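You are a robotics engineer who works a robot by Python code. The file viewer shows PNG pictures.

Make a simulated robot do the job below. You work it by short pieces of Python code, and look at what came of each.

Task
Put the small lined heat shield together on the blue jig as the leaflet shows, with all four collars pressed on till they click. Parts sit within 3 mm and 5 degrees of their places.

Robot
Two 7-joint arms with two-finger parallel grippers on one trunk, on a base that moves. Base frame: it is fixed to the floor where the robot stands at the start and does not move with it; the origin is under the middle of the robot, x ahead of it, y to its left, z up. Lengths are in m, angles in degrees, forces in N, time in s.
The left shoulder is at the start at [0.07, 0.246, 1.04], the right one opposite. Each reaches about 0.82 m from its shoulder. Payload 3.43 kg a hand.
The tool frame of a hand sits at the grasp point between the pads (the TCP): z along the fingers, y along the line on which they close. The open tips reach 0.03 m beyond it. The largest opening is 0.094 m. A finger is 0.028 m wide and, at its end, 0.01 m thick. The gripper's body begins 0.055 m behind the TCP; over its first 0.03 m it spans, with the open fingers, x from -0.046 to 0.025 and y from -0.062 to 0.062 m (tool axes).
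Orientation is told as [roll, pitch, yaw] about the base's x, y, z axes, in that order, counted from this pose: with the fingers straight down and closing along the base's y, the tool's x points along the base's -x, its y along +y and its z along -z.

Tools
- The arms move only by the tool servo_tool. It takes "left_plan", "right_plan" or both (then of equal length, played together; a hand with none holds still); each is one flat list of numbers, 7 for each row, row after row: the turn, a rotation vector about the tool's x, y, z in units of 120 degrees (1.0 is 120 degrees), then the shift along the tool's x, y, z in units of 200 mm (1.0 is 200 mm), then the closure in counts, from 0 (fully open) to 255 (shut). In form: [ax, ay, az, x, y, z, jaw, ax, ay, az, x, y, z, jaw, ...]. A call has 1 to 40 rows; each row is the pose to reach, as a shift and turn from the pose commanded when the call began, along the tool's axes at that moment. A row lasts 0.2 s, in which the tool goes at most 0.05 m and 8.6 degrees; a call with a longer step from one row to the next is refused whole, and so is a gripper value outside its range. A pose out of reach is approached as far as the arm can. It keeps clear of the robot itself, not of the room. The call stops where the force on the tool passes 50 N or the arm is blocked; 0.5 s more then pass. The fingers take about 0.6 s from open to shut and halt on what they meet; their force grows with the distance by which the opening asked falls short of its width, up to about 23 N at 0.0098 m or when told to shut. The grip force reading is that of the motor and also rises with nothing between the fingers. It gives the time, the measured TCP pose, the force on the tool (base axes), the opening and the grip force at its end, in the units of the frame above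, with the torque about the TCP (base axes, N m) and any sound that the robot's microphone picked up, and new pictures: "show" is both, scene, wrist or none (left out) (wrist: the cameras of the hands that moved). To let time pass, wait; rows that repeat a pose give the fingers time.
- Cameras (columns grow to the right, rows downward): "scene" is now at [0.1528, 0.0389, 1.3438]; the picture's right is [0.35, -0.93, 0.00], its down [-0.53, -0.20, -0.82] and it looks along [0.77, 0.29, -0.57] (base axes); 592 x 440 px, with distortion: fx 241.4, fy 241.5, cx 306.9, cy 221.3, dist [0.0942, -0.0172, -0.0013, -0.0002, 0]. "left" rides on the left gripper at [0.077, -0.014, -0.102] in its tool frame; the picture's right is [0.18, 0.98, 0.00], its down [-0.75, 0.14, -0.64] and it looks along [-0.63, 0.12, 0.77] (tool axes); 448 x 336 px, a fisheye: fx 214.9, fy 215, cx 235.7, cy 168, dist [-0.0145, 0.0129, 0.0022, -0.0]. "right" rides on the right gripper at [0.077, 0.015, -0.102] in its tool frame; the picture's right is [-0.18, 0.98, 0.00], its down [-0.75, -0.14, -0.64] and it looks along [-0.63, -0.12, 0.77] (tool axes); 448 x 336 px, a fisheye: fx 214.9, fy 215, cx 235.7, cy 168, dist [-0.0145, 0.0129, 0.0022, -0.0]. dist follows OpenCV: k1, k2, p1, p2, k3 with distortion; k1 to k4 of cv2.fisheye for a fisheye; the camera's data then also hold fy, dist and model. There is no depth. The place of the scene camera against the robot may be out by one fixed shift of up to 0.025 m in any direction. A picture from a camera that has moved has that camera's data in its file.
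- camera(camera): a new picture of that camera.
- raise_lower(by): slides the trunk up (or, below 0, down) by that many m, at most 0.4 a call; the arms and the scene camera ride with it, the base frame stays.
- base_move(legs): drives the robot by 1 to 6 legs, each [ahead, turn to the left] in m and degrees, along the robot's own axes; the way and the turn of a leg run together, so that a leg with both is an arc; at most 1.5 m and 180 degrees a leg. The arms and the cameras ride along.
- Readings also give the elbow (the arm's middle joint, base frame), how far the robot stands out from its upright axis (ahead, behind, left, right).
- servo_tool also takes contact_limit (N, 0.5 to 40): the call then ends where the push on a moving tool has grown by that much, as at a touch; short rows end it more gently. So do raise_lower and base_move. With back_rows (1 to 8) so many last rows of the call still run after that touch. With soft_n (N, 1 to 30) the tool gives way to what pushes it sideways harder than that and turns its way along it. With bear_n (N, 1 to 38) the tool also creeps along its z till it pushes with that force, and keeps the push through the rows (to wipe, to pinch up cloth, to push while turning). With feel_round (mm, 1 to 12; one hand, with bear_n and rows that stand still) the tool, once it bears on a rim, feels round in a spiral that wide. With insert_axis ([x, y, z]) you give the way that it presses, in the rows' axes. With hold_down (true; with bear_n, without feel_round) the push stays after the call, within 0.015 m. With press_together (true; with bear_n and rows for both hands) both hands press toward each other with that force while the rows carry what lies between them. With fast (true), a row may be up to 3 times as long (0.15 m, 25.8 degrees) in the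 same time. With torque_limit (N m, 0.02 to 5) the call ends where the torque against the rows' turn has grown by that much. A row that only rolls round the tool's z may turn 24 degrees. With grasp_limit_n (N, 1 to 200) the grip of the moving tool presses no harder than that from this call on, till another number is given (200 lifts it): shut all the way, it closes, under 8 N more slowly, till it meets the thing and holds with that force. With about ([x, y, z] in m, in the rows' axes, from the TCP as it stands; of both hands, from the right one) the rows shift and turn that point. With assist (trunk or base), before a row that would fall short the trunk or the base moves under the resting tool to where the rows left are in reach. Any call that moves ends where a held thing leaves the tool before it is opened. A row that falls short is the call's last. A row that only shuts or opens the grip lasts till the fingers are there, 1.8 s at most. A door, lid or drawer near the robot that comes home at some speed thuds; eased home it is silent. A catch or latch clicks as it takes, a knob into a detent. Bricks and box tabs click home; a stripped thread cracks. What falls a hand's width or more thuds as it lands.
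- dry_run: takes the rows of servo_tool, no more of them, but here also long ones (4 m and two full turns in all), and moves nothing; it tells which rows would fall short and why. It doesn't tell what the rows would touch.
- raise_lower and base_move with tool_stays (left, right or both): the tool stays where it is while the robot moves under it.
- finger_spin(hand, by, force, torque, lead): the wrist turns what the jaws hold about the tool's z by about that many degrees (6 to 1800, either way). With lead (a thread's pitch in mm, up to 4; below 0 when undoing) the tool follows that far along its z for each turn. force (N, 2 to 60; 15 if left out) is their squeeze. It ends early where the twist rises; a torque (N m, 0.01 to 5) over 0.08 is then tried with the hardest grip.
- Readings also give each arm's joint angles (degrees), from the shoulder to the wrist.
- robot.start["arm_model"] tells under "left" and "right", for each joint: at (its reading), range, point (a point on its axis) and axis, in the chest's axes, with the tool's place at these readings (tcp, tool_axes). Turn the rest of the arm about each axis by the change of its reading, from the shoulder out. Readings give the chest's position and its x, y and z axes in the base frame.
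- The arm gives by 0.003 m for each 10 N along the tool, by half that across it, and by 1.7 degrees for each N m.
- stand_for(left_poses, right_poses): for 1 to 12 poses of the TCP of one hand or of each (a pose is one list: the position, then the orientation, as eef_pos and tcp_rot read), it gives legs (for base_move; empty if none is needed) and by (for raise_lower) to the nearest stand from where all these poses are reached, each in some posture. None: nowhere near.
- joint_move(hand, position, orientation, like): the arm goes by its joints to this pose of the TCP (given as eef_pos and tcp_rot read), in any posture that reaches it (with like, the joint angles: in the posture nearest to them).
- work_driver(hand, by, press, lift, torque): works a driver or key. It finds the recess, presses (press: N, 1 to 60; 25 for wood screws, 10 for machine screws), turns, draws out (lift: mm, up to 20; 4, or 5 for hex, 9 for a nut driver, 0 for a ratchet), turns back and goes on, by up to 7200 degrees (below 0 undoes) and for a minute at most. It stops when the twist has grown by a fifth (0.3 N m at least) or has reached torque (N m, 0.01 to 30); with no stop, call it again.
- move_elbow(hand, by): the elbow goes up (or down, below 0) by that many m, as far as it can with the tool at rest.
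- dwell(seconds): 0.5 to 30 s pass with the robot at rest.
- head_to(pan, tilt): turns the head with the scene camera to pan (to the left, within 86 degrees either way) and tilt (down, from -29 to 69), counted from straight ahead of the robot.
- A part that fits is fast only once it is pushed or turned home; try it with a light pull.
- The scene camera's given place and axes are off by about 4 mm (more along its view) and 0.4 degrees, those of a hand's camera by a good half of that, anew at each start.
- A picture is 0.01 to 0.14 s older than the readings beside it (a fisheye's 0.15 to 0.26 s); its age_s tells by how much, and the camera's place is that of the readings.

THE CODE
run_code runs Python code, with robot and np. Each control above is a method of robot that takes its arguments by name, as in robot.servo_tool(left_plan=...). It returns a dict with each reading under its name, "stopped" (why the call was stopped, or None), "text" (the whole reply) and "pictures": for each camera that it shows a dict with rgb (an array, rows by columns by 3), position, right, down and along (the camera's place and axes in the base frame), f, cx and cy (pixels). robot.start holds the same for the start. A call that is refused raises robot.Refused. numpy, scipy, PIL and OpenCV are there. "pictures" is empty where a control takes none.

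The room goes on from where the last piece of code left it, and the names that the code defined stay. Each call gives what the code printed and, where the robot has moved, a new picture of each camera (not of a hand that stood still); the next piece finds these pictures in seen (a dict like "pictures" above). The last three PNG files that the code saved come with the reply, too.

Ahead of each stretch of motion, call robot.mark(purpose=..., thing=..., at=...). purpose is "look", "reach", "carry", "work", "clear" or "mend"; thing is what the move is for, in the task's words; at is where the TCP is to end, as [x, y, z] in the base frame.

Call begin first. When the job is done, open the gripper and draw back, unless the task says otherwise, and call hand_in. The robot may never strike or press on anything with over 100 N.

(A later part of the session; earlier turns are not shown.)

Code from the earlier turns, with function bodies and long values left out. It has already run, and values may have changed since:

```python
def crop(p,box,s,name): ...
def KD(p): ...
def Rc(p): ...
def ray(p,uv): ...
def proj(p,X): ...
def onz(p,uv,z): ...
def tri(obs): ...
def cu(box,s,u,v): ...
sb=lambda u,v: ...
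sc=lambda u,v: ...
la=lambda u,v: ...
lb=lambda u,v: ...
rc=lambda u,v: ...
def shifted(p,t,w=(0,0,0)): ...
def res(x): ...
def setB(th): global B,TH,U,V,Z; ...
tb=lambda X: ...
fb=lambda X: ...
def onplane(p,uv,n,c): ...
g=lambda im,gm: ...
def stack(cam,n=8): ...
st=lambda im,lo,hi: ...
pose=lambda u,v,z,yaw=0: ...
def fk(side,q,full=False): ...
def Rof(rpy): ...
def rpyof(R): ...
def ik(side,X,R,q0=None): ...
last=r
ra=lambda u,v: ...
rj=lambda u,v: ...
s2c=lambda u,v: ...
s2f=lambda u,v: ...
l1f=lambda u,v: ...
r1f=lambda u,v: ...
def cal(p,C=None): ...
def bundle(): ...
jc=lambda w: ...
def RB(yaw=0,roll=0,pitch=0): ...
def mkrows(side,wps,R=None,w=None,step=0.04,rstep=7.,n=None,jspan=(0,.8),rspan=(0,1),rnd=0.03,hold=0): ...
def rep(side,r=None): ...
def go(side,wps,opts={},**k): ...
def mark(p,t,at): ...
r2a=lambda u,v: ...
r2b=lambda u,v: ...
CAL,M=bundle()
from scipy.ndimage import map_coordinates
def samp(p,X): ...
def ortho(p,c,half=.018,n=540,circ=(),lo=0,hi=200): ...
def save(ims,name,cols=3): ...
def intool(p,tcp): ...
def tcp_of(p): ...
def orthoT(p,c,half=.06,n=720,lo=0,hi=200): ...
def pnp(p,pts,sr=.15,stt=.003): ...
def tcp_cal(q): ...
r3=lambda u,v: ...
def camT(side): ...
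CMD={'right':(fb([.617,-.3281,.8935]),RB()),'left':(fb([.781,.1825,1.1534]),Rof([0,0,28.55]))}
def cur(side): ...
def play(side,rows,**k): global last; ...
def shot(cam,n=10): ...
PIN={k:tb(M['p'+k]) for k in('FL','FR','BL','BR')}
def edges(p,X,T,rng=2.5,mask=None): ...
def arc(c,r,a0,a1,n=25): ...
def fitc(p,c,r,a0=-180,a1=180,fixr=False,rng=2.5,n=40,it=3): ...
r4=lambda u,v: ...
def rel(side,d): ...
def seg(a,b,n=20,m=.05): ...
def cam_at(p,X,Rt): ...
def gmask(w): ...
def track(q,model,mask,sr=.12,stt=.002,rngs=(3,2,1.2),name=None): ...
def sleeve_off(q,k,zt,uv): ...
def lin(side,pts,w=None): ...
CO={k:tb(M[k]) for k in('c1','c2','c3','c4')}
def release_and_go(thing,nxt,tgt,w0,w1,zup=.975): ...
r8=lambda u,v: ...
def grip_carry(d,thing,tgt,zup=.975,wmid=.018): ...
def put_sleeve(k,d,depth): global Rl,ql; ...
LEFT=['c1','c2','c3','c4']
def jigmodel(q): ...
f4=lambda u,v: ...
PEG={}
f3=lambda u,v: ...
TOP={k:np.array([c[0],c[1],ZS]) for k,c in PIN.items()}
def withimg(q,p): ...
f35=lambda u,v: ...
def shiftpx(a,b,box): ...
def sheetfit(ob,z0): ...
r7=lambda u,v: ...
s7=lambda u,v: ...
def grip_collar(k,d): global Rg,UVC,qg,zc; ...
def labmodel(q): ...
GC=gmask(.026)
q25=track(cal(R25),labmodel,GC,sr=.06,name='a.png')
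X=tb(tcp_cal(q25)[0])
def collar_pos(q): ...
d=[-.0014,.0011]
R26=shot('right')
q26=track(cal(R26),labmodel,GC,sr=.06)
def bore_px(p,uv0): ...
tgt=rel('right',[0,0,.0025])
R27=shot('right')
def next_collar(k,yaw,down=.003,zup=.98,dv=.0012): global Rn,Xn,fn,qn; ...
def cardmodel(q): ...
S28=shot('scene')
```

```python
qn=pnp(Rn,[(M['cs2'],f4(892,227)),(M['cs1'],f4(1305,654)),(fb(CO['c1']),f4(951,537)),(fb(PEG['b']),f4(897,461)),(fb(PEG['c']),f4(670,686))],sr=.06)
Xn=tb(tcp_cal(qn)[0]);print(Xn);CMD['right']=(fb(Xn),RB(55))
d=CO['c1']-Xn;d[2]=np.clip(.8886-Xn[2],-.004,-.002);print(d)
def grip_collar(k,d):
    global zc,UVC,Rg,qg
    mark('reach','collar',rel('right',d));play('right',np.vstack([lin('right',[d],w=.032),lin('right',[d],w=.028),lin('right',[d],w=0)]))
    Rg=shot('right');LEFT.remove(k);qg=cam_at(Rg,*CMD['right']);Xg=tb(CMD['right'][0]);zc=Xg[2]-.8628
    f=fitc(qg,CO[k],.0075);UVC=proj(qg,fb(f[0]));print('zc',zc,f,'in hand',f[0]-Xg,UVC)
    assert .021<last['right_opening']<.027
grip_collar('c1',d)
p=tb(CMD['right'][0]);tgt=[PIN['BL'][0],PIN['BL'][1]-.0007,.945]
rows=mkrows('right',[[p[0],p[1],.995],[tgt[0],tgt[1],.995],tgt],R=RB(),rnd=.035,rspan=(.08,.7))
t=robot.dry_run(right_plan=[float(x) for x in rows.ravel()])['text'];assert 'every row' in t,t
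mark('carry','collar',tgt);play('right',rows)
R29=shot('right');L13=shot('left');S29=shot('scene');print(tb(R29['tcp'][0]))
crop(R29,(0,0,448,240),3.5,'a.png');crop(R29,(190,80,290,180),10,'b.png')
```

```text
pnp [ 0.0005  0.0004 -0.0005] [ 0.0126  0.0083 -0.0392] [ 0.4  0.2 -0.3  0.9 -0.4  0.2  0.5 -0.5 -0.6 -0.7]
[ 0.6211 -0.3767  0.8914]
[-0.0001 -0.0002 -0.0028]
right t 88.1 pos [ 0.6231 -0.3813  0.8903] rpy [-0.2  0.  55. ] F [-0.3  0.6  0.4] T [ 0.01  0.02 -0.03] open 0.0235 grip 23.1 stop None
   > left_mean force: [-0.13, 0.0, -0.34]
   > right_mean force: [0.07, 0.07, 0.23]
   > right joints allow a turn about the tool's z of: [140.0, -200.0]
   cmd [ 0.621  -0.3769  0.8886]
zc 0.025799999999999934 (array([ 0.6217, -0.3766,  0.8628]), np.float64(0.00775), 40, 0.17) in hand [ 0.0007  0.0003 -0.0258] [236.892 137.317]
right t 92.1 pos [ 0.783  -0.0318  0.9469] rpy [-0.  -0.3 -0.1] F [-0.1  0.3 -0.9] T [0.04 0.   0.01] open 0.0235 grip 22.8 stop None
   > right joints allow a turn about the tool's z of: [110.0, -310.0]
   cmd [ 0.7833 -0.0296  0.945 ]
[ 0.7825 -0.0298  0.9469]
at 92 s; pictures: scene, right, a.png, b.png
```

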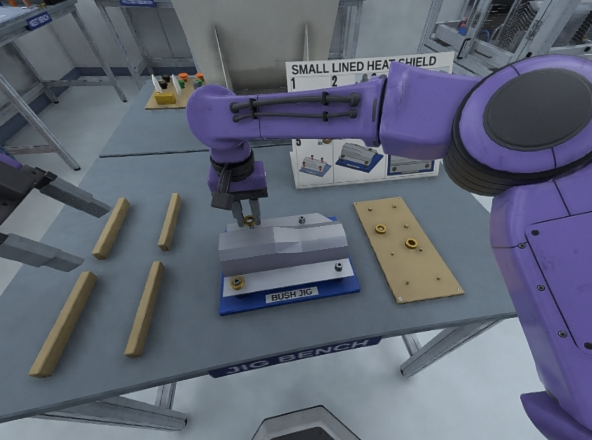

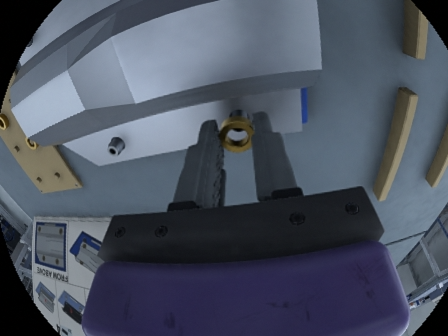

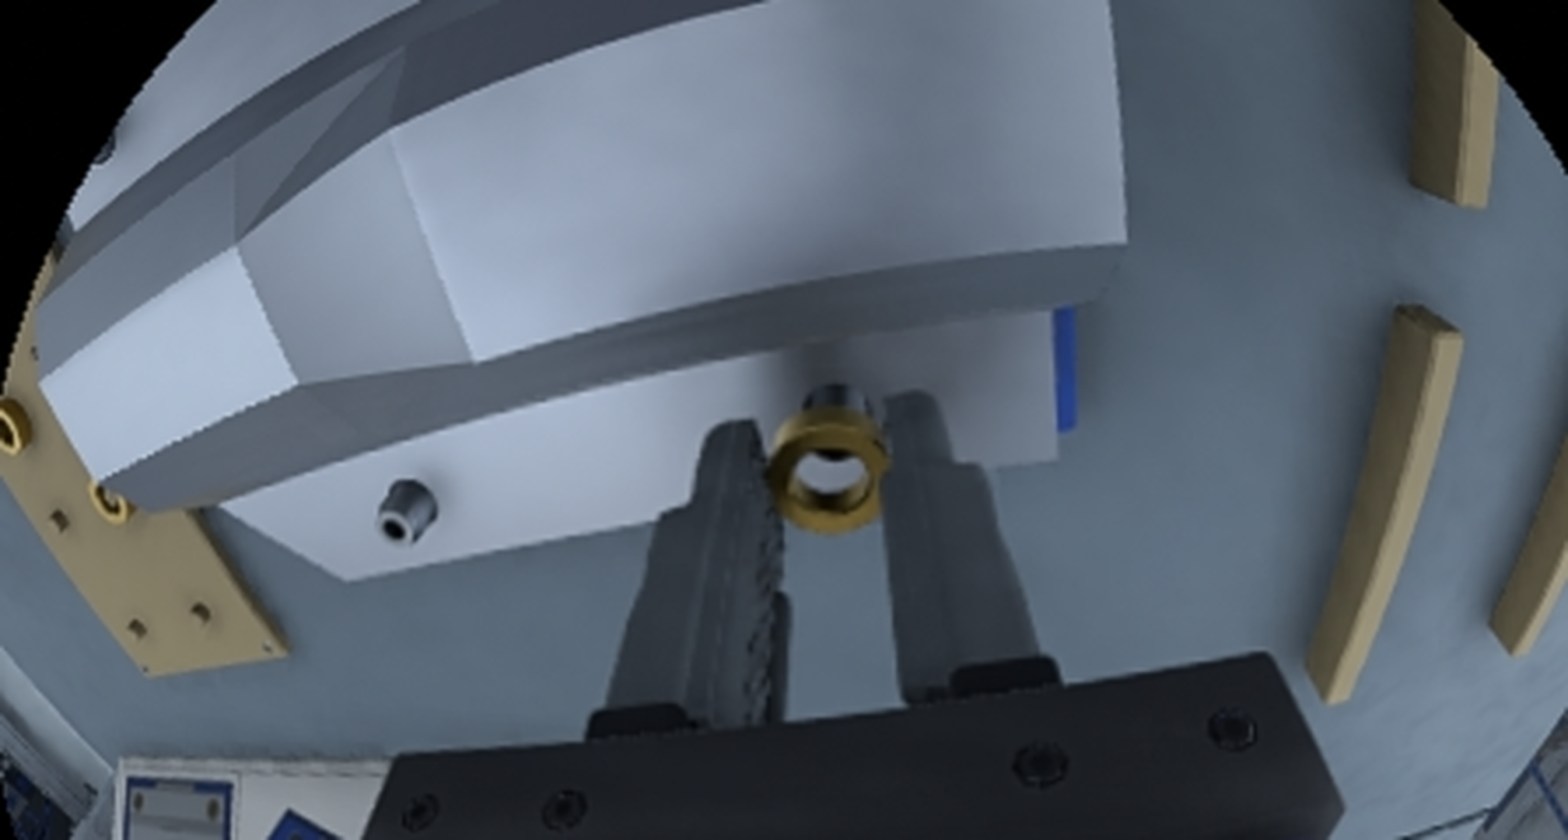

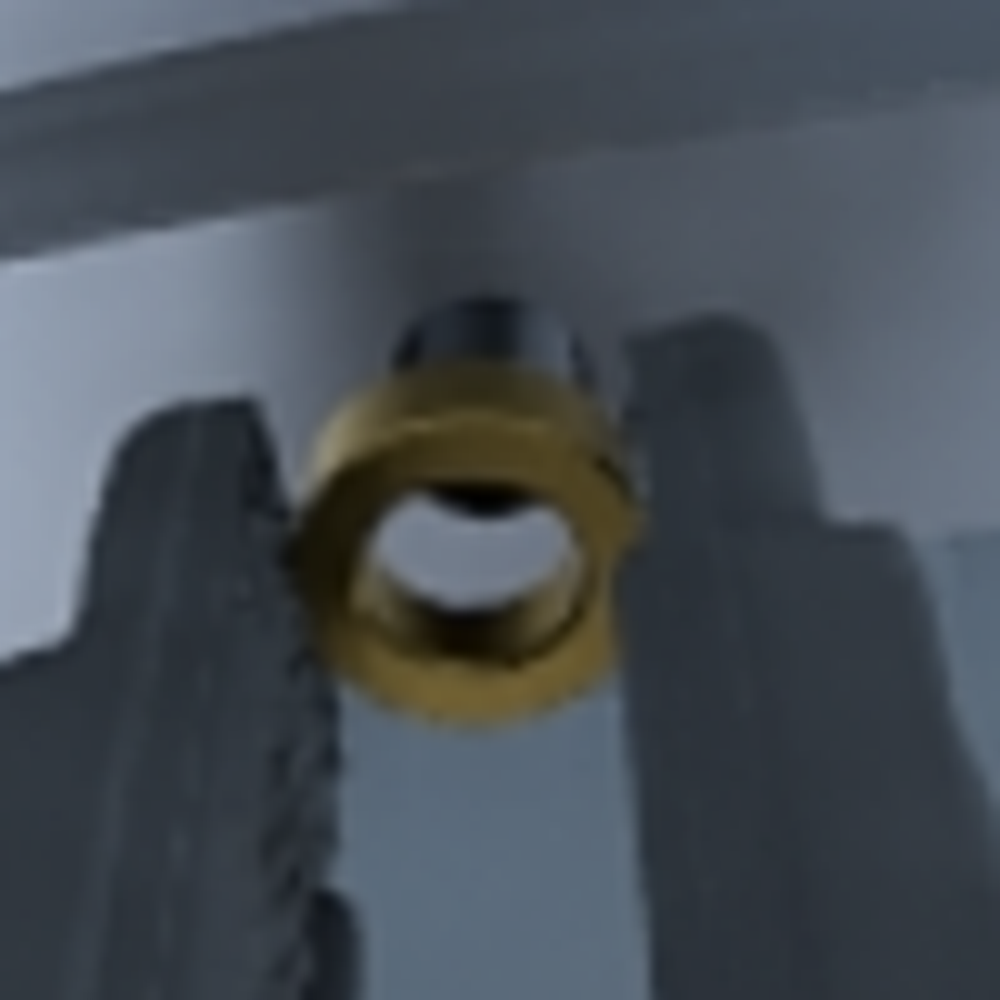

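```python
b1=onz(q25,f35(1355,573),.874);b2=onz(q25,f35(1524,607),.874);b3=onz(q25,f35(1400,822),.874)
q29=pnp(R29,[(fb(TOP['BR']),f35(394,527)),(M['BLc'],f35(1077,431)),(M['cardBL'],f35(289,654)),(b1,f35(1486,207)),(b2,f35(1464,336)),(b3,f35(1346,703))],sr=.08)
X=tb(tcp_cal(q29)[0]);print(X);c=collar_pos(q29);h=fitc(q29,[*PIN['BL'][:2],.8945],.0075,-60,70,fixr=True,rng=1.5);print('corr',(PIN['BL']-c)[:2],'hole',h,(h[0]-c)[:2])
save([ortho(q29,[*PIN['BL'][:2],.8945],circ=[.0075],hi=140),ortho(q29,TOP['BL'],circ=[.0033,.006],hi=140),ortho(q29,c,circ=[.0075,.0124],hi=140)],'a.png')
d=.5*((PIN['BL']-c)[:2]+(h[0]-c)[:2]-[.0005,.0005]);print(d);assert np.abs(d).max()<.002 and np.abs((PIN['BL']-h[0])[:2]).max()<.0015
def press(d,X):
    global Rp_
    CMD['right']=(fb(X),RB());mark('work','collar',[X[0]+d[0],X[1]+d[1],.929])
    z0=last['right_eef_pos'][2]
    play('right',lin('right',[[d[0],d[1],-z] for z in(.003,.007,.011,.015,.018,.020,.022,.024)]),contact_limit=14)
    CMD['right']=(fb([X[0]+d[0],X[1]+d[1],last['right_eef_pos'][2]+.001]),RB())
    Rp_=shot('right');print(bore_px(Rp_,UVC+[0,2]),UVC);crop(st(Rp_['rgb'],0,160),(190,80,290,180),8,'b.png')
press(d,X)
```

```text
pnp [-0.0146 -0.0127  0.0228] [ 3.8617 -0.675   3.4348] [ 21.5  -7.4 -45.4   5.2 -12.8  -8.1 -77.7  38.8  92.5  19.7  89.5 -50.9]
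[ 0.7694 -0.0313  0.9701]
collar [ 0.7706 -0.03    0.9443] (array([ 0.7704, -0.0302,  0.9443]), np.float64(0.00747), 38, 0.18) (array([ 0.7715, -0.0295,  0.9435]), np.float64(0.0124), 36, 0.19) (array([ 0.7703, -0.0299,  0.9363]), np.float64(0.0124), 31, 0.12)
corr [0.0127 0.0011] hole (array([ 0.7818, -0.029 ,  0.8945]), np.float64(0.0075), 27, 0.46) [0.0112 0.001 ]
[0.0117 0.0008]
Traceback (most recent call last):
  File "code49", line 5, in <module>
    d=.5*((PIN['BL']-c)[:2]+(h[0]-c)[:2]-[.0005,.0005]);print(d);assert np.abs(d).max()<.002 and np.abs((PIN['BL']-h[0])[:2]).max()<.0015
                                                                        ^^^^^^^^^^^^^^^^^^^^^^^^^^^^^^^^^^^^^^^^^^^^^^^^^^^^^^^^^^^^^^^^^
AssertionError
at 92 s; pictures: a.png
```

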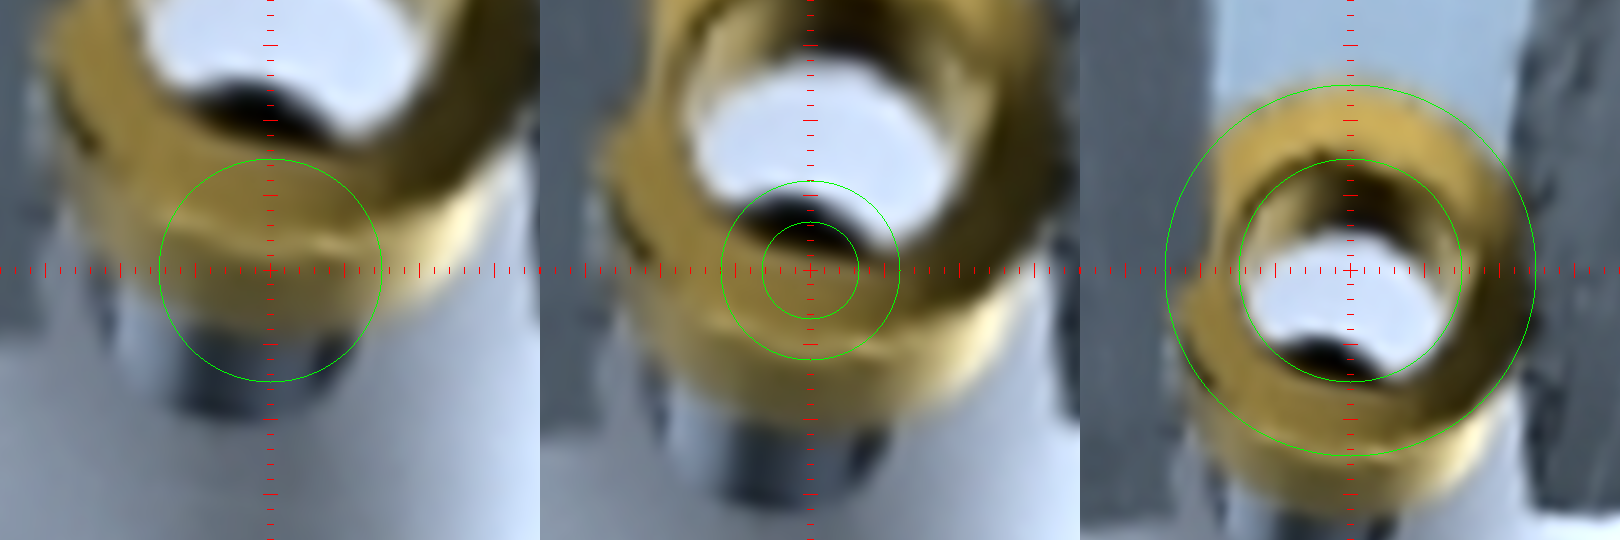

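```python
print(tb(b1),tb(b2),tb(b3),proj(cal(R29),np.array([b1,b2,b3]))*3.5)
q29=pnp(R29,[(fb(TOP['BR']),f35(394,527)),(M['BLc'],f35(1077,431)),(M['cardBL'],f35(289,654))],sr=.08)
X=tb(tcp_cal(q29)[0]);print(X);c=collar_pos(q29);h=fitc(q29,[*PIN['BL'][:2],.8945],.0075,-60,70,fixr=True,rng=1.5);print('corr',(PIN['BL']-c)[:2],'hole',h,(h[0]-c)[:2])
save([ortho(q29,[*PIN['BL'][:2],.8945],circ=[.0075],hi=140),ortho(q29,TOP['BL'],circ=[.0033,.006],hi=140),ortho(q29,c,circ=[.0075,.0124],hi=140)],'a.png')
```

```text
[0.7467 0.169  0.874 ] [0.7867 0.2871 0.874 ] [0.9624 0.2891 0.874 ] [[1494.6166  210.3764]
 [1663.4441  337.0608]
 [1525.891   664.0553]]
pnp [ 0.0006 -0.0001  0.0018] [-0.0544  0.0275  0.1263] [-0.   1.4 -0.1 -1.8  0.5  0.3]
[ 0.7831 -0.0298  0.9487]
collar [ 0.7839 -0.0303  0.9229] (array([ 0.7839, -0.0306,  0.9229]), np.float64(0.0075), 39, 0.29) (array([ 0.7847, -0.0304,  0.9221]), np.float64(0.0124), 36, 0.19) (array([ 0.7835, -0.0304,  0.9149]), np.float64(0.0124), 31, 0.11)
corr [-0.0006  0.0014] hole (array([ 0.7835, -0.0292,  0.8945]), np.float64(0.0075), 36, 0.13) [-0.0004  0.0011]
at 92 s; pictures: a.png
```

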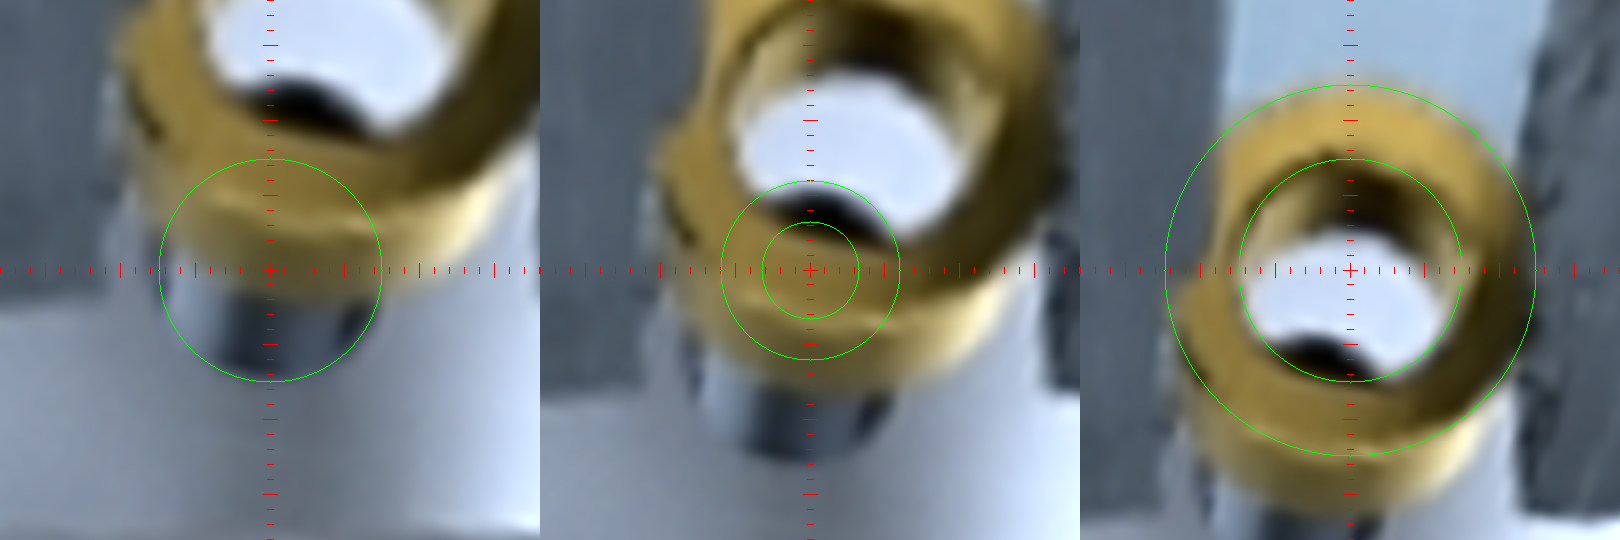

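```python
def press(d,X):
    global Rp_
    CMD['right']=(fb(X),RB());mark('work','collar',[X[0]+d[0],X[1]+d[1],.929])
    play('right',lin('right',[[d[0],d[1],-z] for z in(.003,.007,.011,.015,.018,.020,.022,.024)]),contact_limit=14)
    CMD['right']=(fb([X[0]+d[0],X[1]+d[1],last['right_eef_pos'][2]+.001]),RB())
    Rp_=shot('right');print(bore_px(Rp_,UVC+[0,2]),UVC);crop(st(Rp_['rgb'],0,160),(190,80,290,180),8,'a.png')
    return 'snap' in last['text'] or 'click' in last['text']
def pull():
    global Rq_
    mark('work','collar',rel('right',[0,0,.003]));play('right',lin('right',[[0,0,.0015],[0,0,.003]]))
    Rq_=shot('right');print(bore_px(Rq_,UVC+[0,2]));crop(st(Rq_['rgb'],0,160),(190,80,290,180),8,'b.png')
if press([-.0007,.001],X): pull()
```

```text
right t 93.9 pos [ 0.7833 -0.0307  0.9287] rpy [ 0.1 -0.7 -0.2] F [ 1.8 -0.4 14.6] T [-0.06 -0.08  0.01] open 0.0235 grip 23.2 stop None
   > right joints allow a turn about the tool's z of: [110.0, -300.0]
   > heard: snap
   cmd [ 0.7824 -0.0288  0.9247]
[100.2 236.9 139.8] [236.892 137.317]
right t 94.5 pos [ 0.7833 -0.0307  0.9286] rpy [-0.  -0.6 -0.2] F [ 1.9 -1.4 11.5] T [-0.02 -0.04  0.01] open 0.0234 grip 22.7 stop None
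   > right joints allow a turn about the tool's z of: [110.0, -300.0]
   cmd [ 0.7824 -0.0288  0.9327]
[103.6 236.9 140.1]
at 95 s; pictures: scene, right, a.png, b.png
```

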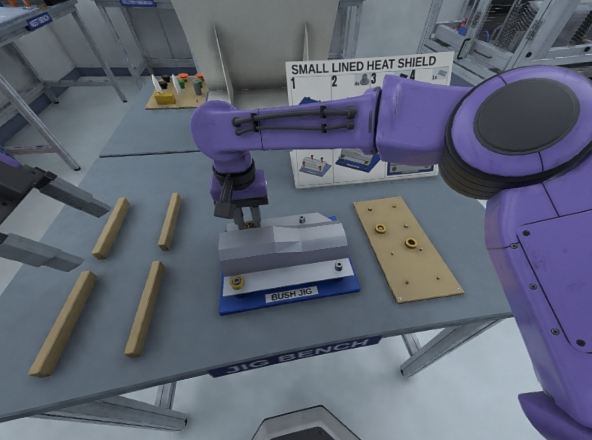

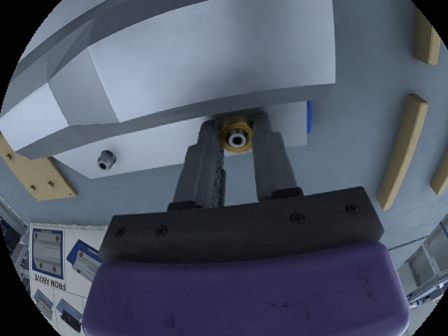

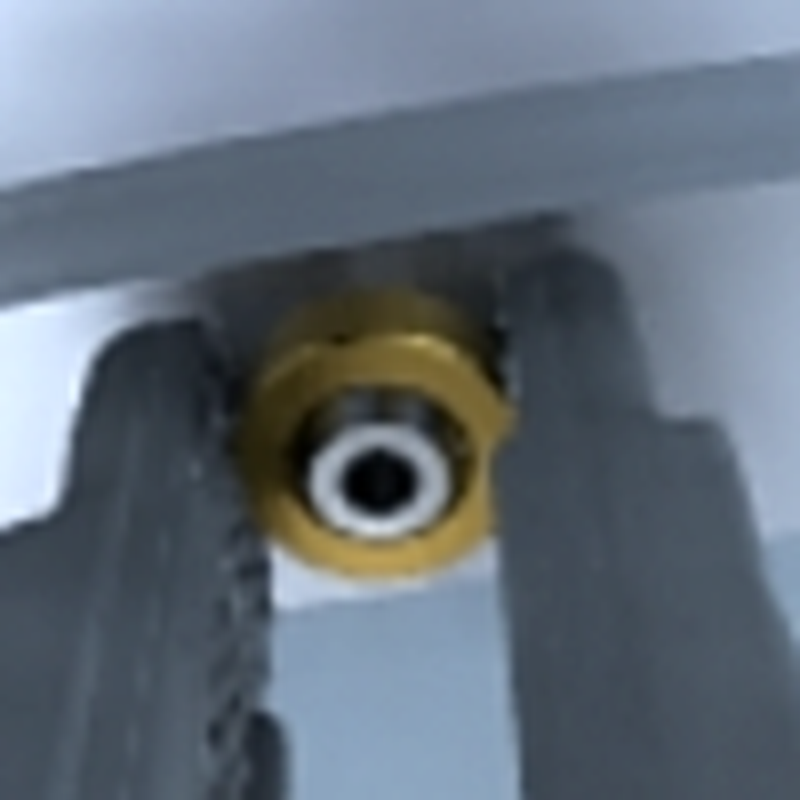

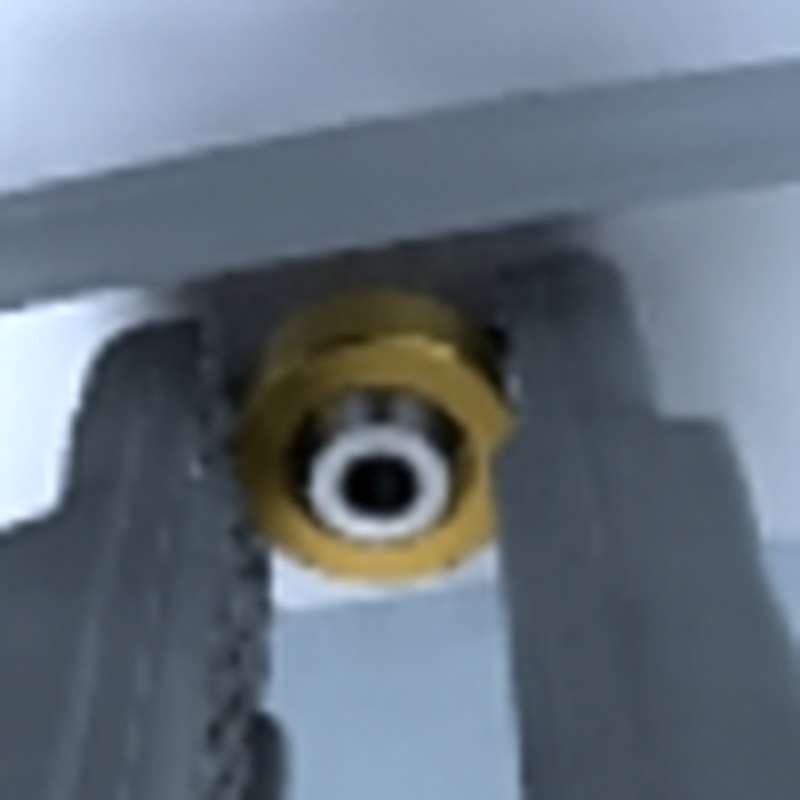

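```python
CMD['right']=(fb([.7824,-.0288,.927]),RB())
def pull(h=None):
    global Rq_
    h=h or .0025+max(0,last['right_wrist_force'][2])*.00033
    mark('work','collar',rel('right',[0,0,h]));play('right',lin('right',[[0,0,h/2],[0,0,h]]))
    Rq_=shot('right');print(bore_px(Rq_,UVC+[0,2]));crop(st(Rq_['rgb'],0,160),(190,80,290,180),8,'b.png')
pull(.006)
```

```text
right t 95.3 pos [ 0.7832 -0.0303  0.9287] rpy [-0.1 -0.2 -0.2] F [ 1.5 -0.4 -2.1] T [-0.01 -0.05  0.03] open 0.0234 grip 23.3 stop None
   > right joints allow a turn about the tool's z of: [110.0, -310.0]
   cmd [ 0.7824 -0.0288  0.933 ]
[ 99.8 236.9 140.1]
at 95 s; pictures: scene, b.png
```

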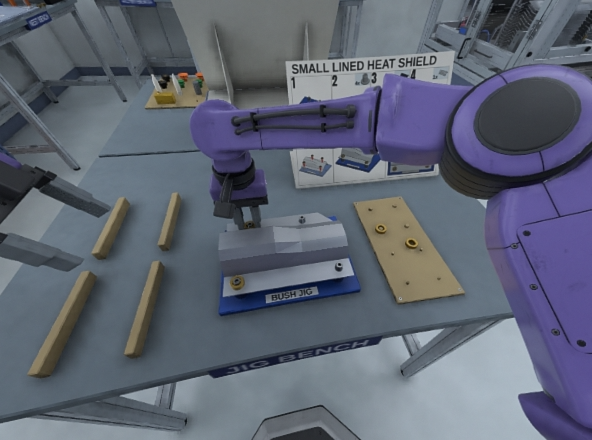

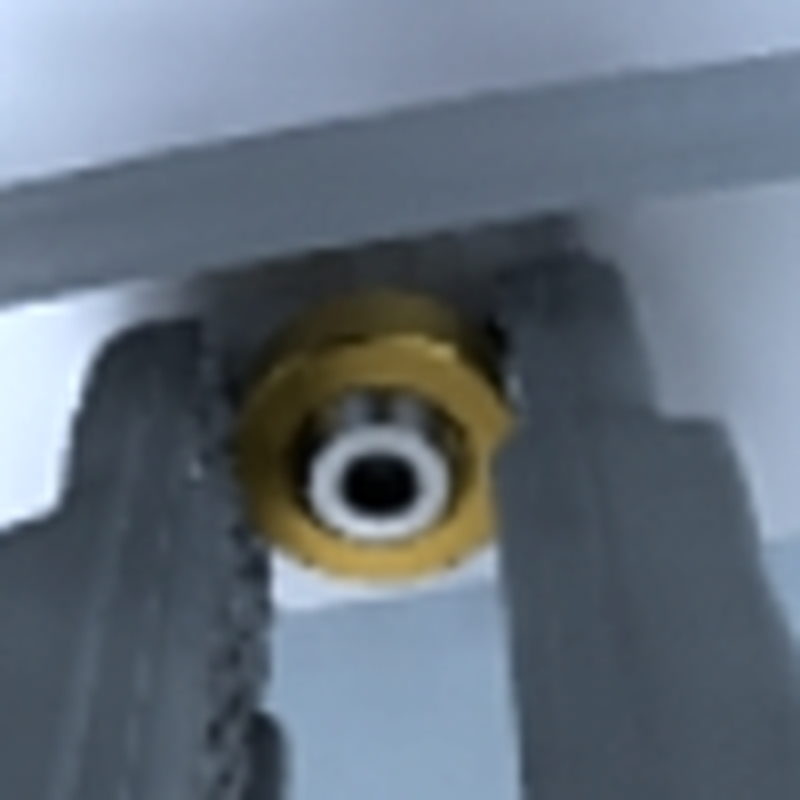

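```python
def next_collar(k,yaw,down=.001,zup=.98,dv=.0012):
    global Rn,qn,Xn,fn
    tgt=[CO[k][0],CO[k][1]+dv,.8915]
    mark('clear','collar',rel('right',[0,0,-down]));play('right',np.vstack([lin('right',[[0,0,-down]]),lin('right',[[0,0,-down]],w=.036)]) if down>.0015 else lin('right',[[0,0,-down]],w=.036))
    p=tb(CMD['right'][0]);p[2]=last['right_eef_pos'][2]+.0005;CMD['right']=(fb(p),RB())
    rows=mkrows('right',[[p[0],p[1],zup],[tgt[0],tgt[1],zup],tgt],R=RB(yaw),rnd=.03,rspan=(.18,.85))
    t=robot.dry_run(right_plan=[float(x) for x in rows.ravel()])['text'];assert 'every row' in t,t
    mark('reach','collar',tgt);play('right',rows)
    Rn=shot('right');qn=track(cal(Rn),cardmodel,gmask(.037),sr=.05,name='a.png');Xn=tb(tcp_cal(qn)[0]);fn=fitc(qn,CO[k],.0075)
    print(Xn,fn,fitc(qn,CO[k]-[0,0,.0008],.0123,100-yaw,260-yaw));CMD['right']=(fb(Xn),RB(yaw))
next_collar('c4',0)
S30=shot('scene');crop(S30,(190,190,380,320),6,'c.png')
```

```text
right t 96.0 pos [ 0.7829 -0.0292  0.9283] rpy [ 0.   0.3 -0.1] F [ 0.2 -0.1 -0.4] T [-0.02 -0.01 -0.02] open 0.0357 grip 0.0 stop None
   > right joints allow a turn about the tool's z of: [110.0, -300.0]
   cmd [ 0.7824 -0.0288  0.932 ]
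right t 99.3 pos [ 0.7582 -0.3289  0.8946] rpy [ 0.   0.3 -0.2] F [0.3 0.4 0.1] T [ 0.01  0.02 -0.01] open 0.0357 grip 0.1 stop None
   > right joints allow a turn about the tool's z of: [170.0, -260.0]
   cmd [ 0.7564 -0.3272  0.8915]
track [ 0.0027 -0.0006 -0.0019] [ 0.02 -0.03 -0.01] 41 med px 0.19 tcp [ 0.7601 -0.3274  0.8937]
[ 0.7601 -0.3274  0.8937] (array([ 0.7564, -0.3281,  0.8628]), np.float64(0.00762), 28, 0.29) (array([ 0.7565, -0.3288,  0.862 ]), np.float64(0.01214), 26, 0.25)
at 99 s; pictures: scene, right, a.png, c.png
```

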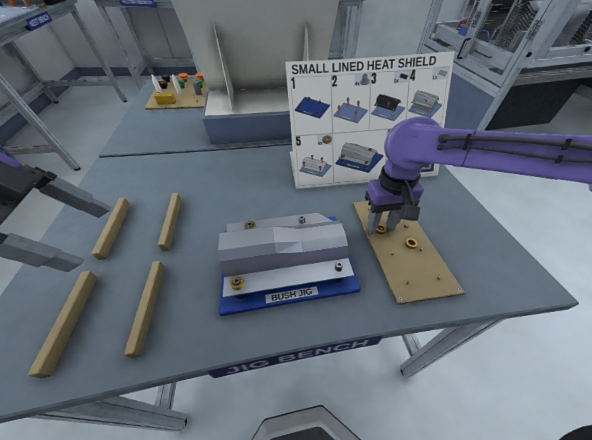

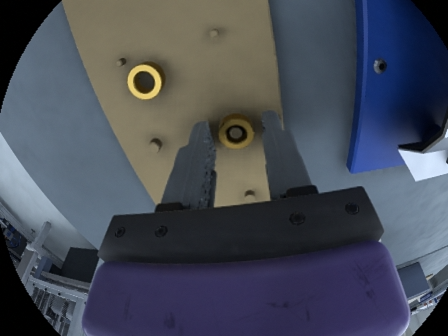

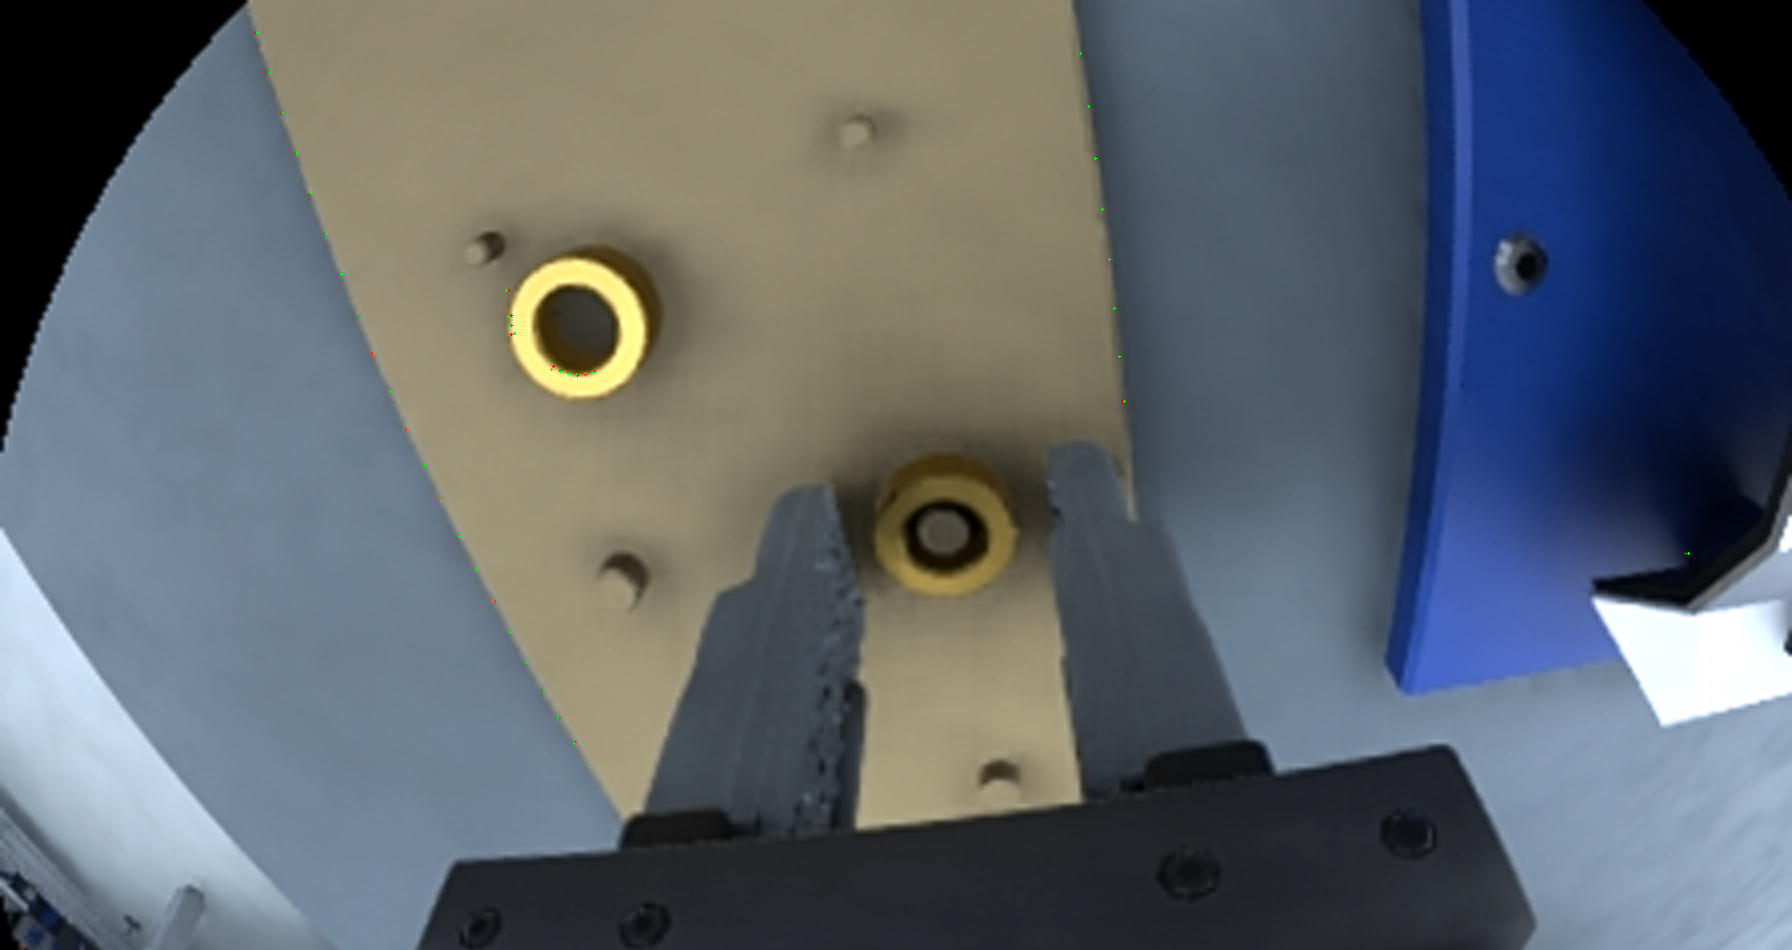

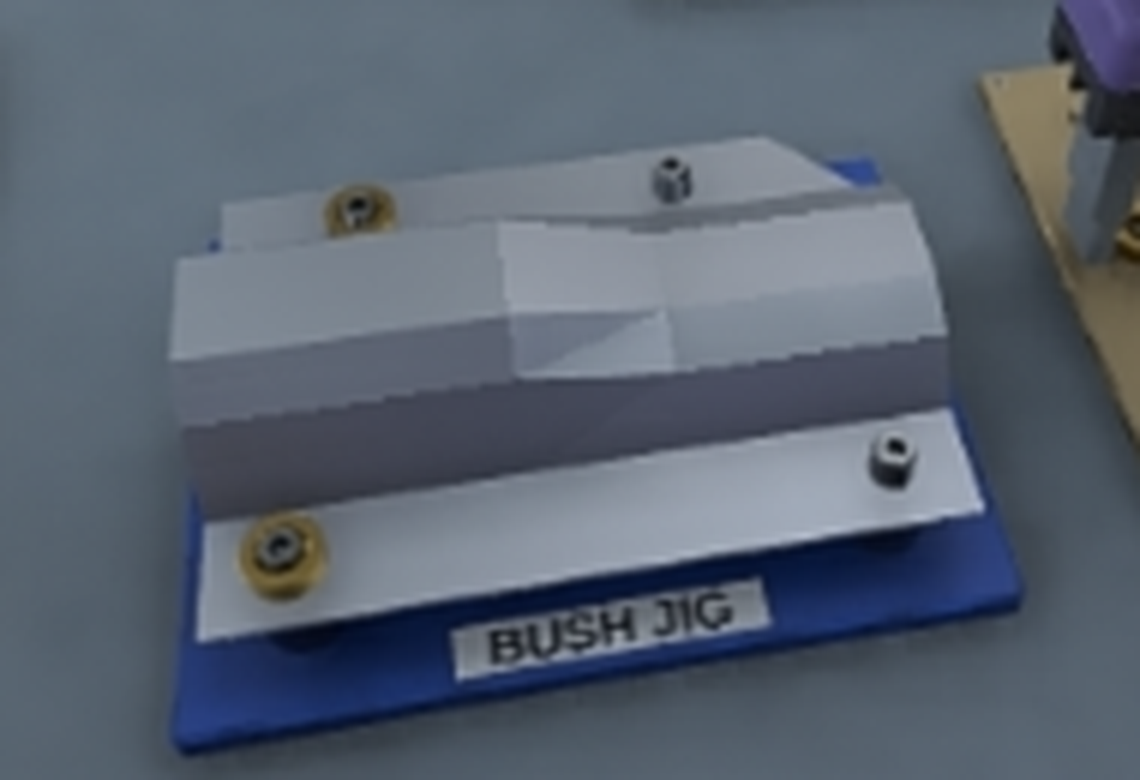

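```python
qn=pnp(Rn,[(fb(CO['c4']),f4(945,536)),(fb(CO['c3']),f4(578,327)),(fb(PEG['c']),f4(479,252)),(fb(PEG['d']),f4(853,133)),(M['BRc'],f4(1409,694)),(M['scrR'],f4(1523,265))],sr=.08)
Xn=tb(tcp_cal(qn)[0]);print(Xn);CMD['right']=(fb(Xn),RB());q31=qn
d=CO['c4']-Xn;d[2]=.8888-Xn[2];print(d);assert np.abs(d[:2]).max()<.003 and -.0065<d[2]<-.002
grip_collar('c4',d)
p=tb(CMD['right'][0]);tgt=[PIN['BR'][0]-.0005,PIN['BR'][1]-.0002,.944]
mark('carry','collar',tgt);go('right',[[p[0],p[1],.982],[tgt[0],tgt[1],.982],tgt],rnd=.035)
R32=shot('right');print(tb(R32['tcp'][0]))
crop(R32,(0,0,448,240),3.5,'a.png');crop(R32,(190,80,290,180),10,'b.png')
```

```text
pnp [-0.0012 -0.0006 -0.002 ] [-0.0076  0.0002 -0.001 ] [ 0.3 -1.1  0.3  0.7 -0.4  0.7  0.3 -0.8 -0.6  1.1 -0.2 -0.3]
[ 0.7562 -0.3274  0.8935]
[ 0.0002 -0.001  -0.0047]
right t 100.4 pos [ 0.7579 -0.3289  0.8877] rpy [-0.2 -0.3 -0.2] F [-0.4 -0.5  0.9] T [ 0.01 -0.03 -0.02] open 0.0237 grip 22.8 stop None
   > left_mean force: [0.23, 0.15, 0.09]
   > right_mean force: [0.32, 0.04, 0.5]
   > right joints allow a turn about the tool's z of: [180.0, -260.0]
   cmd [ 0.7564 -0.3284  0.8888]
zc 0.026000000000000023 (array([ 0.7581, -0.3285,  0.8628]), np.float64(0.00768), 40, 0.1) in hand [ 0.0017 -0.0001 -0.026 ] [237.5753 138.268 ]
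right t 102.9 pos [ 0.7823 -0.1475  0.9414] rpy [ 0.   0.  -0.2] F [ 0.1 -0.5  0.1] T [0.04 0.03 0.02] open 0.0237 grip 22.7 stop None
   > right joints allow a turn about the tool's z of: [140.0, -300.0]
   cmd [ 0.7828 -0.1439  0.944 ]
[ 0.783  -0.1448  0.9435]
at 103 s; pictures: scene, right, a.png, b.png
```

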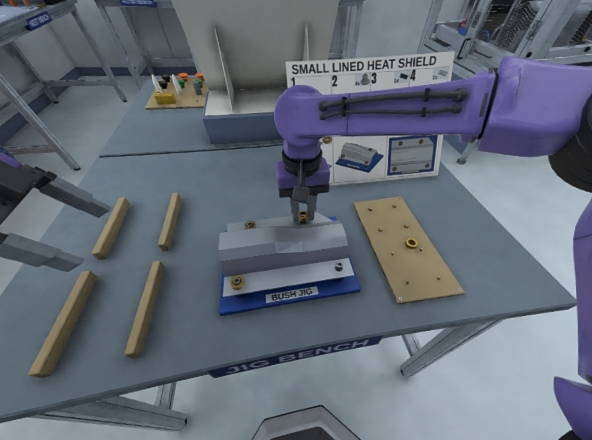

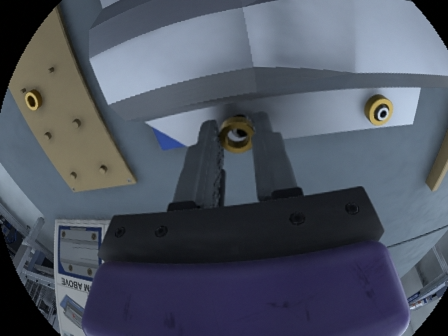

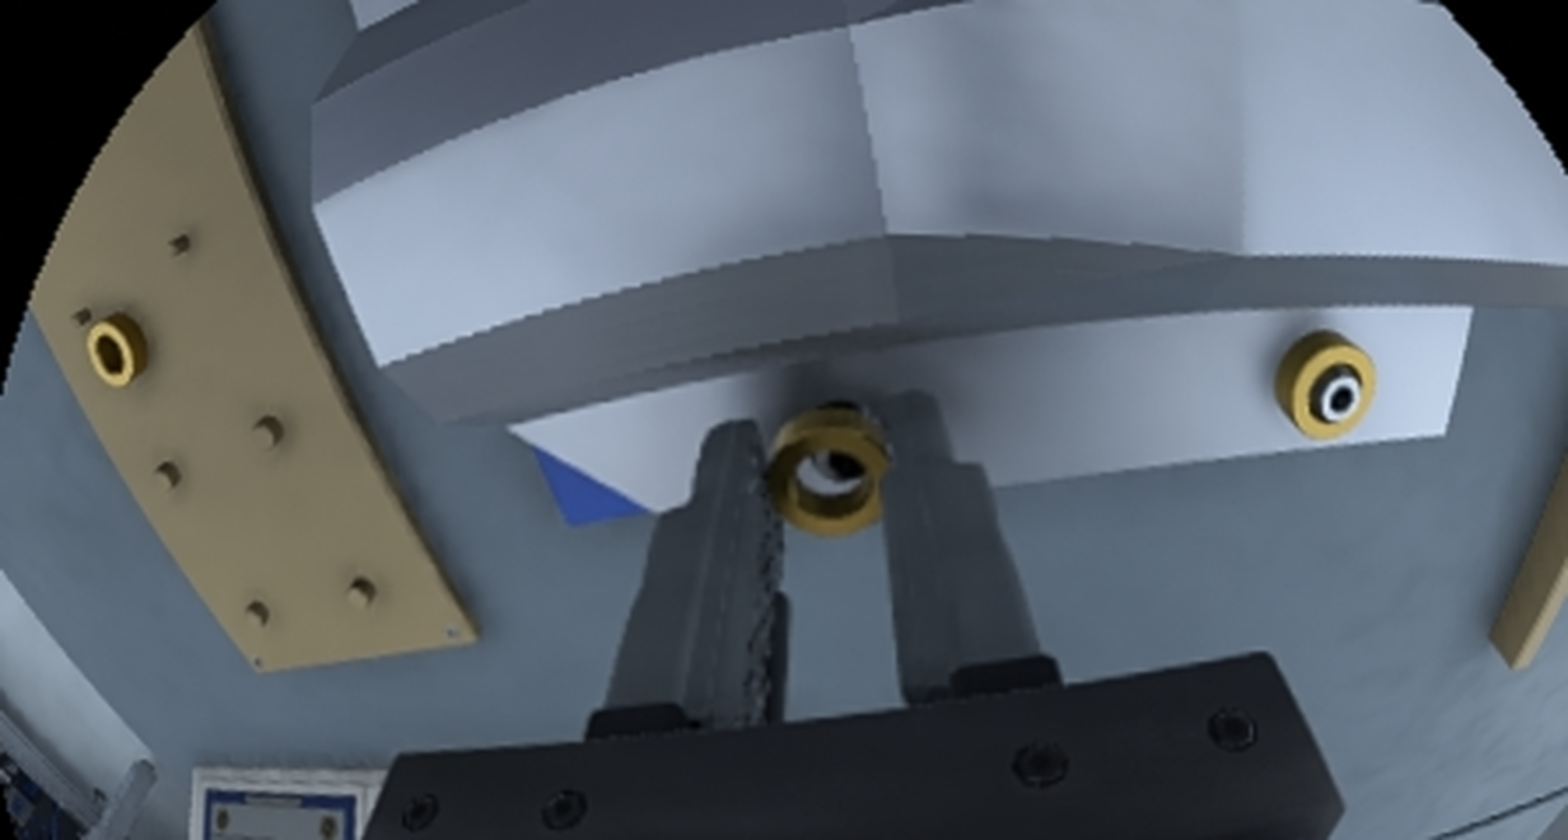

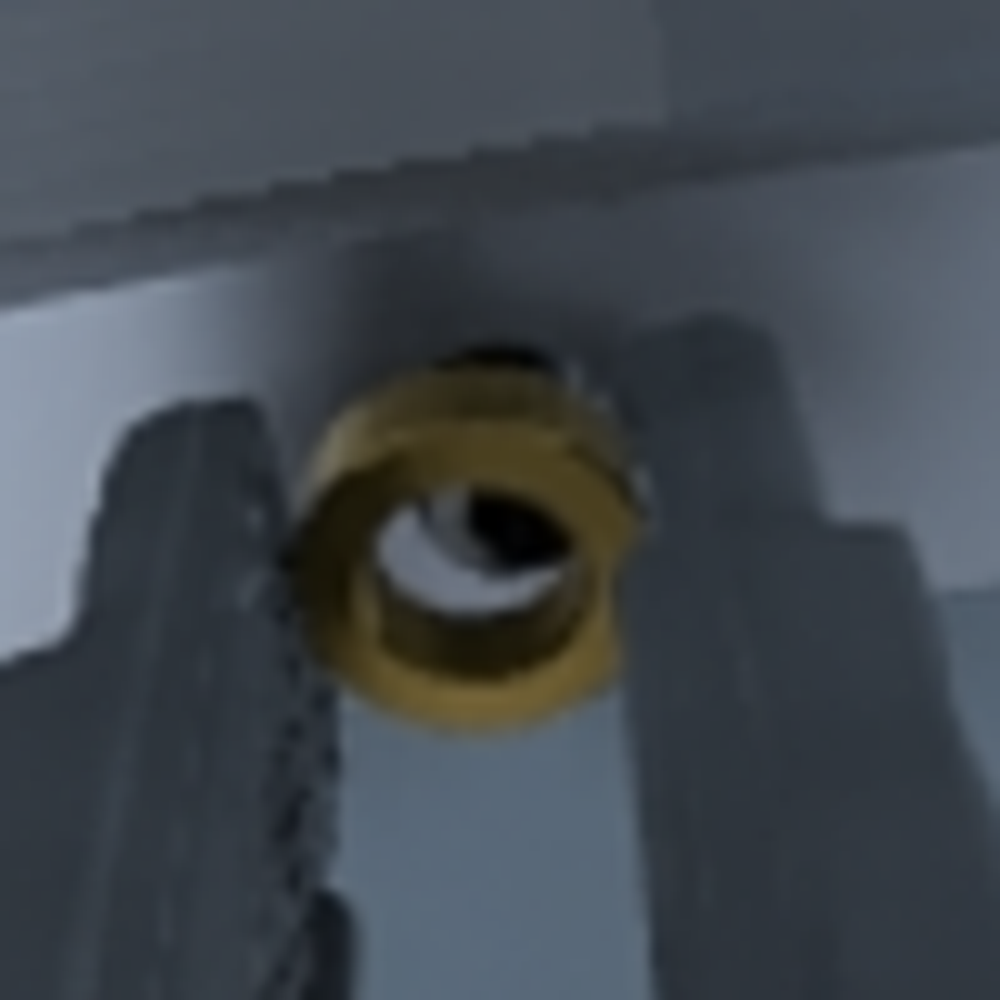

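```python
q32=pnp(R32,[(fb(TOP['BL']),f35(1341,398)),(M['BRc'],f35(570,526)),(M['cardBL'],f35(475,641)),(fb(CO['c3']),f35(110,353)),(fb(PEG['f']),f35(263,436))],sr=.08)
X=tb(tcp_cal(q32)[0]);print(X);zc=.0252;c=collar_pos(q32);print('corr',(PIN['BR']-c)[:2])
save([ortho(q32,[*PIN['BR'][:2],.8945],circ=[.0075],hi=140),ortho(q32,TOP['BR'],circ=[.0033,.006],hi=140),ortho(q32,c,circ=[.0075,.0124],hi=140)],'a.png')
```

```text
pnp [-0.0007 -0.0011 -0.0018] [0.0161 0.0417 0.0811] [-0.1  0.5 -2.3 -2.4  5.2  0.7  1.2  0.1 -3.2  0.8]
[ 0.7823 -0.1458  0.9416]
collar [ 0.7834 -0.1459  0.9164] (array([ 0.7836, -0.146 ,  0.9164]), np.float64(0.0077), 37, 0.15) (array([ 0.7839, -0.1466,  0.9156]), np.float64(0.0124), 39, 0.26) (array([ 0.7829, -0.1461,  0.9084]), np.float64(0.0124), 35, 0.12)
corr [-0.0001  0.0021]
at 103 s; pictures: a.png
```

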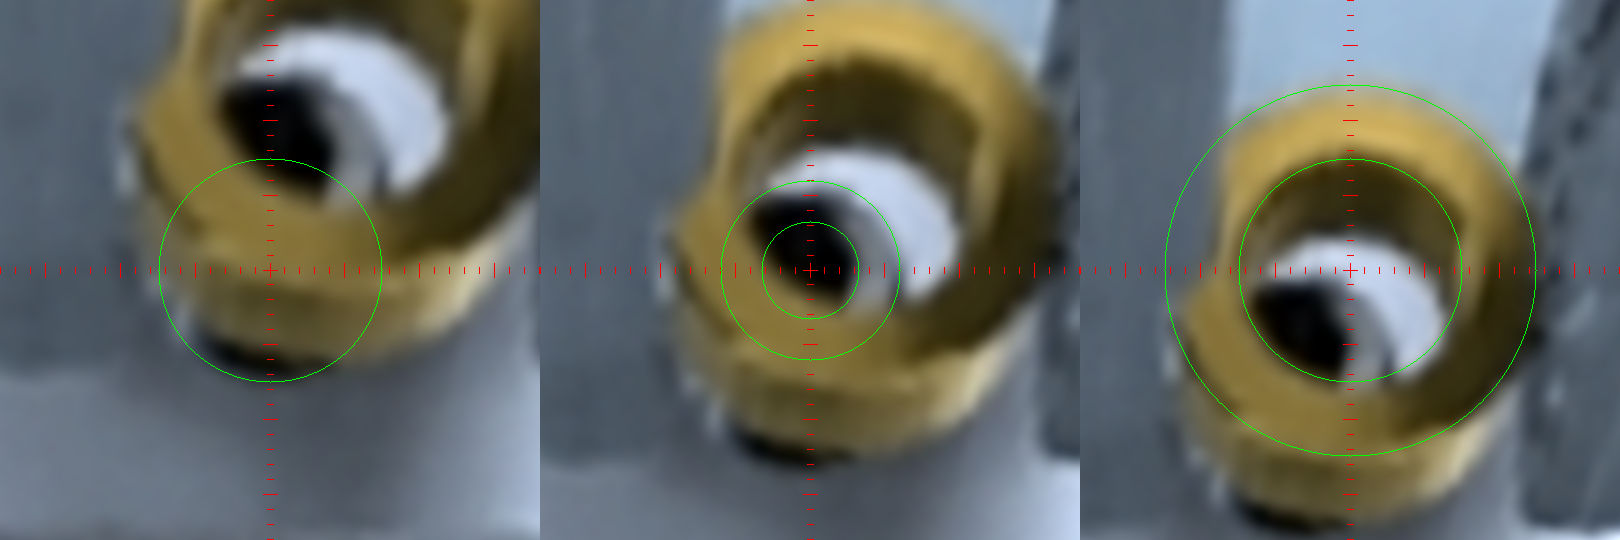

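```python
def press(d,X,zs):
    global Rp_
    CMD['right']=(fb(X),RB());mark('work','collar',[X[0]+d[0],X[1]+d[1],.929])
    play('right',lin('right',[[d[0],d[1],-z] for z in zs]),contact_limit=14)
    if last['stopped']: CMD['right']=(fb([X[0]+d[0],X[1]+d[1],last['right_eef_pos'][2]+.001]),RB())
    Rp_=shot('right');print(bore_px(Rp_,UVC+[0,2]),UVC);crop(st(Rp_['rgb'],0,160),(190,80,290,180),8,'a.png')
    return 'snap' in last['text'] or 'click' in last['text']
X[2]=.9425
if press([.0002,.0021],X,(.0003,.003,.007,.011,.014,.0165,.019)): pull(.003+max(0,last['right_wrist_force'][2])*.00045)
```

```text
right t 104.7 pos [ 0.7839 -0.1444  0.9291] rpy [-0.2  0.  -0.1] F [-1.2 -6.6 10.7] T [-0.15  0.09  0.01] open 0.0237 grip 23.2 stop None
   > right joints allow a turn about the tool's z of: [130.0, -300.0]
   > heard: snap
   cmd [ 0.7825 -0.1437  0.9235]
[104.6 236.8 140.2] [237.5753 138.268 ]
right t 105.5 pos [ 0.7838 -0.1446  0.9285] rpy [-0.3  0.2 -0.2] F [-0.9 -5.1 -3.7] T [-0.12  0.05  0.04] open 0.0237 grip 22.7 stop None
   > right joints allow a turn about the tool's z of: [130.0, -300.0]
   cmd [ 0.7825 -0.1437  0.9313]
[102.5 236.9 140.4]
at 105 s; pictures: scene, right, a.png, b.png
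```

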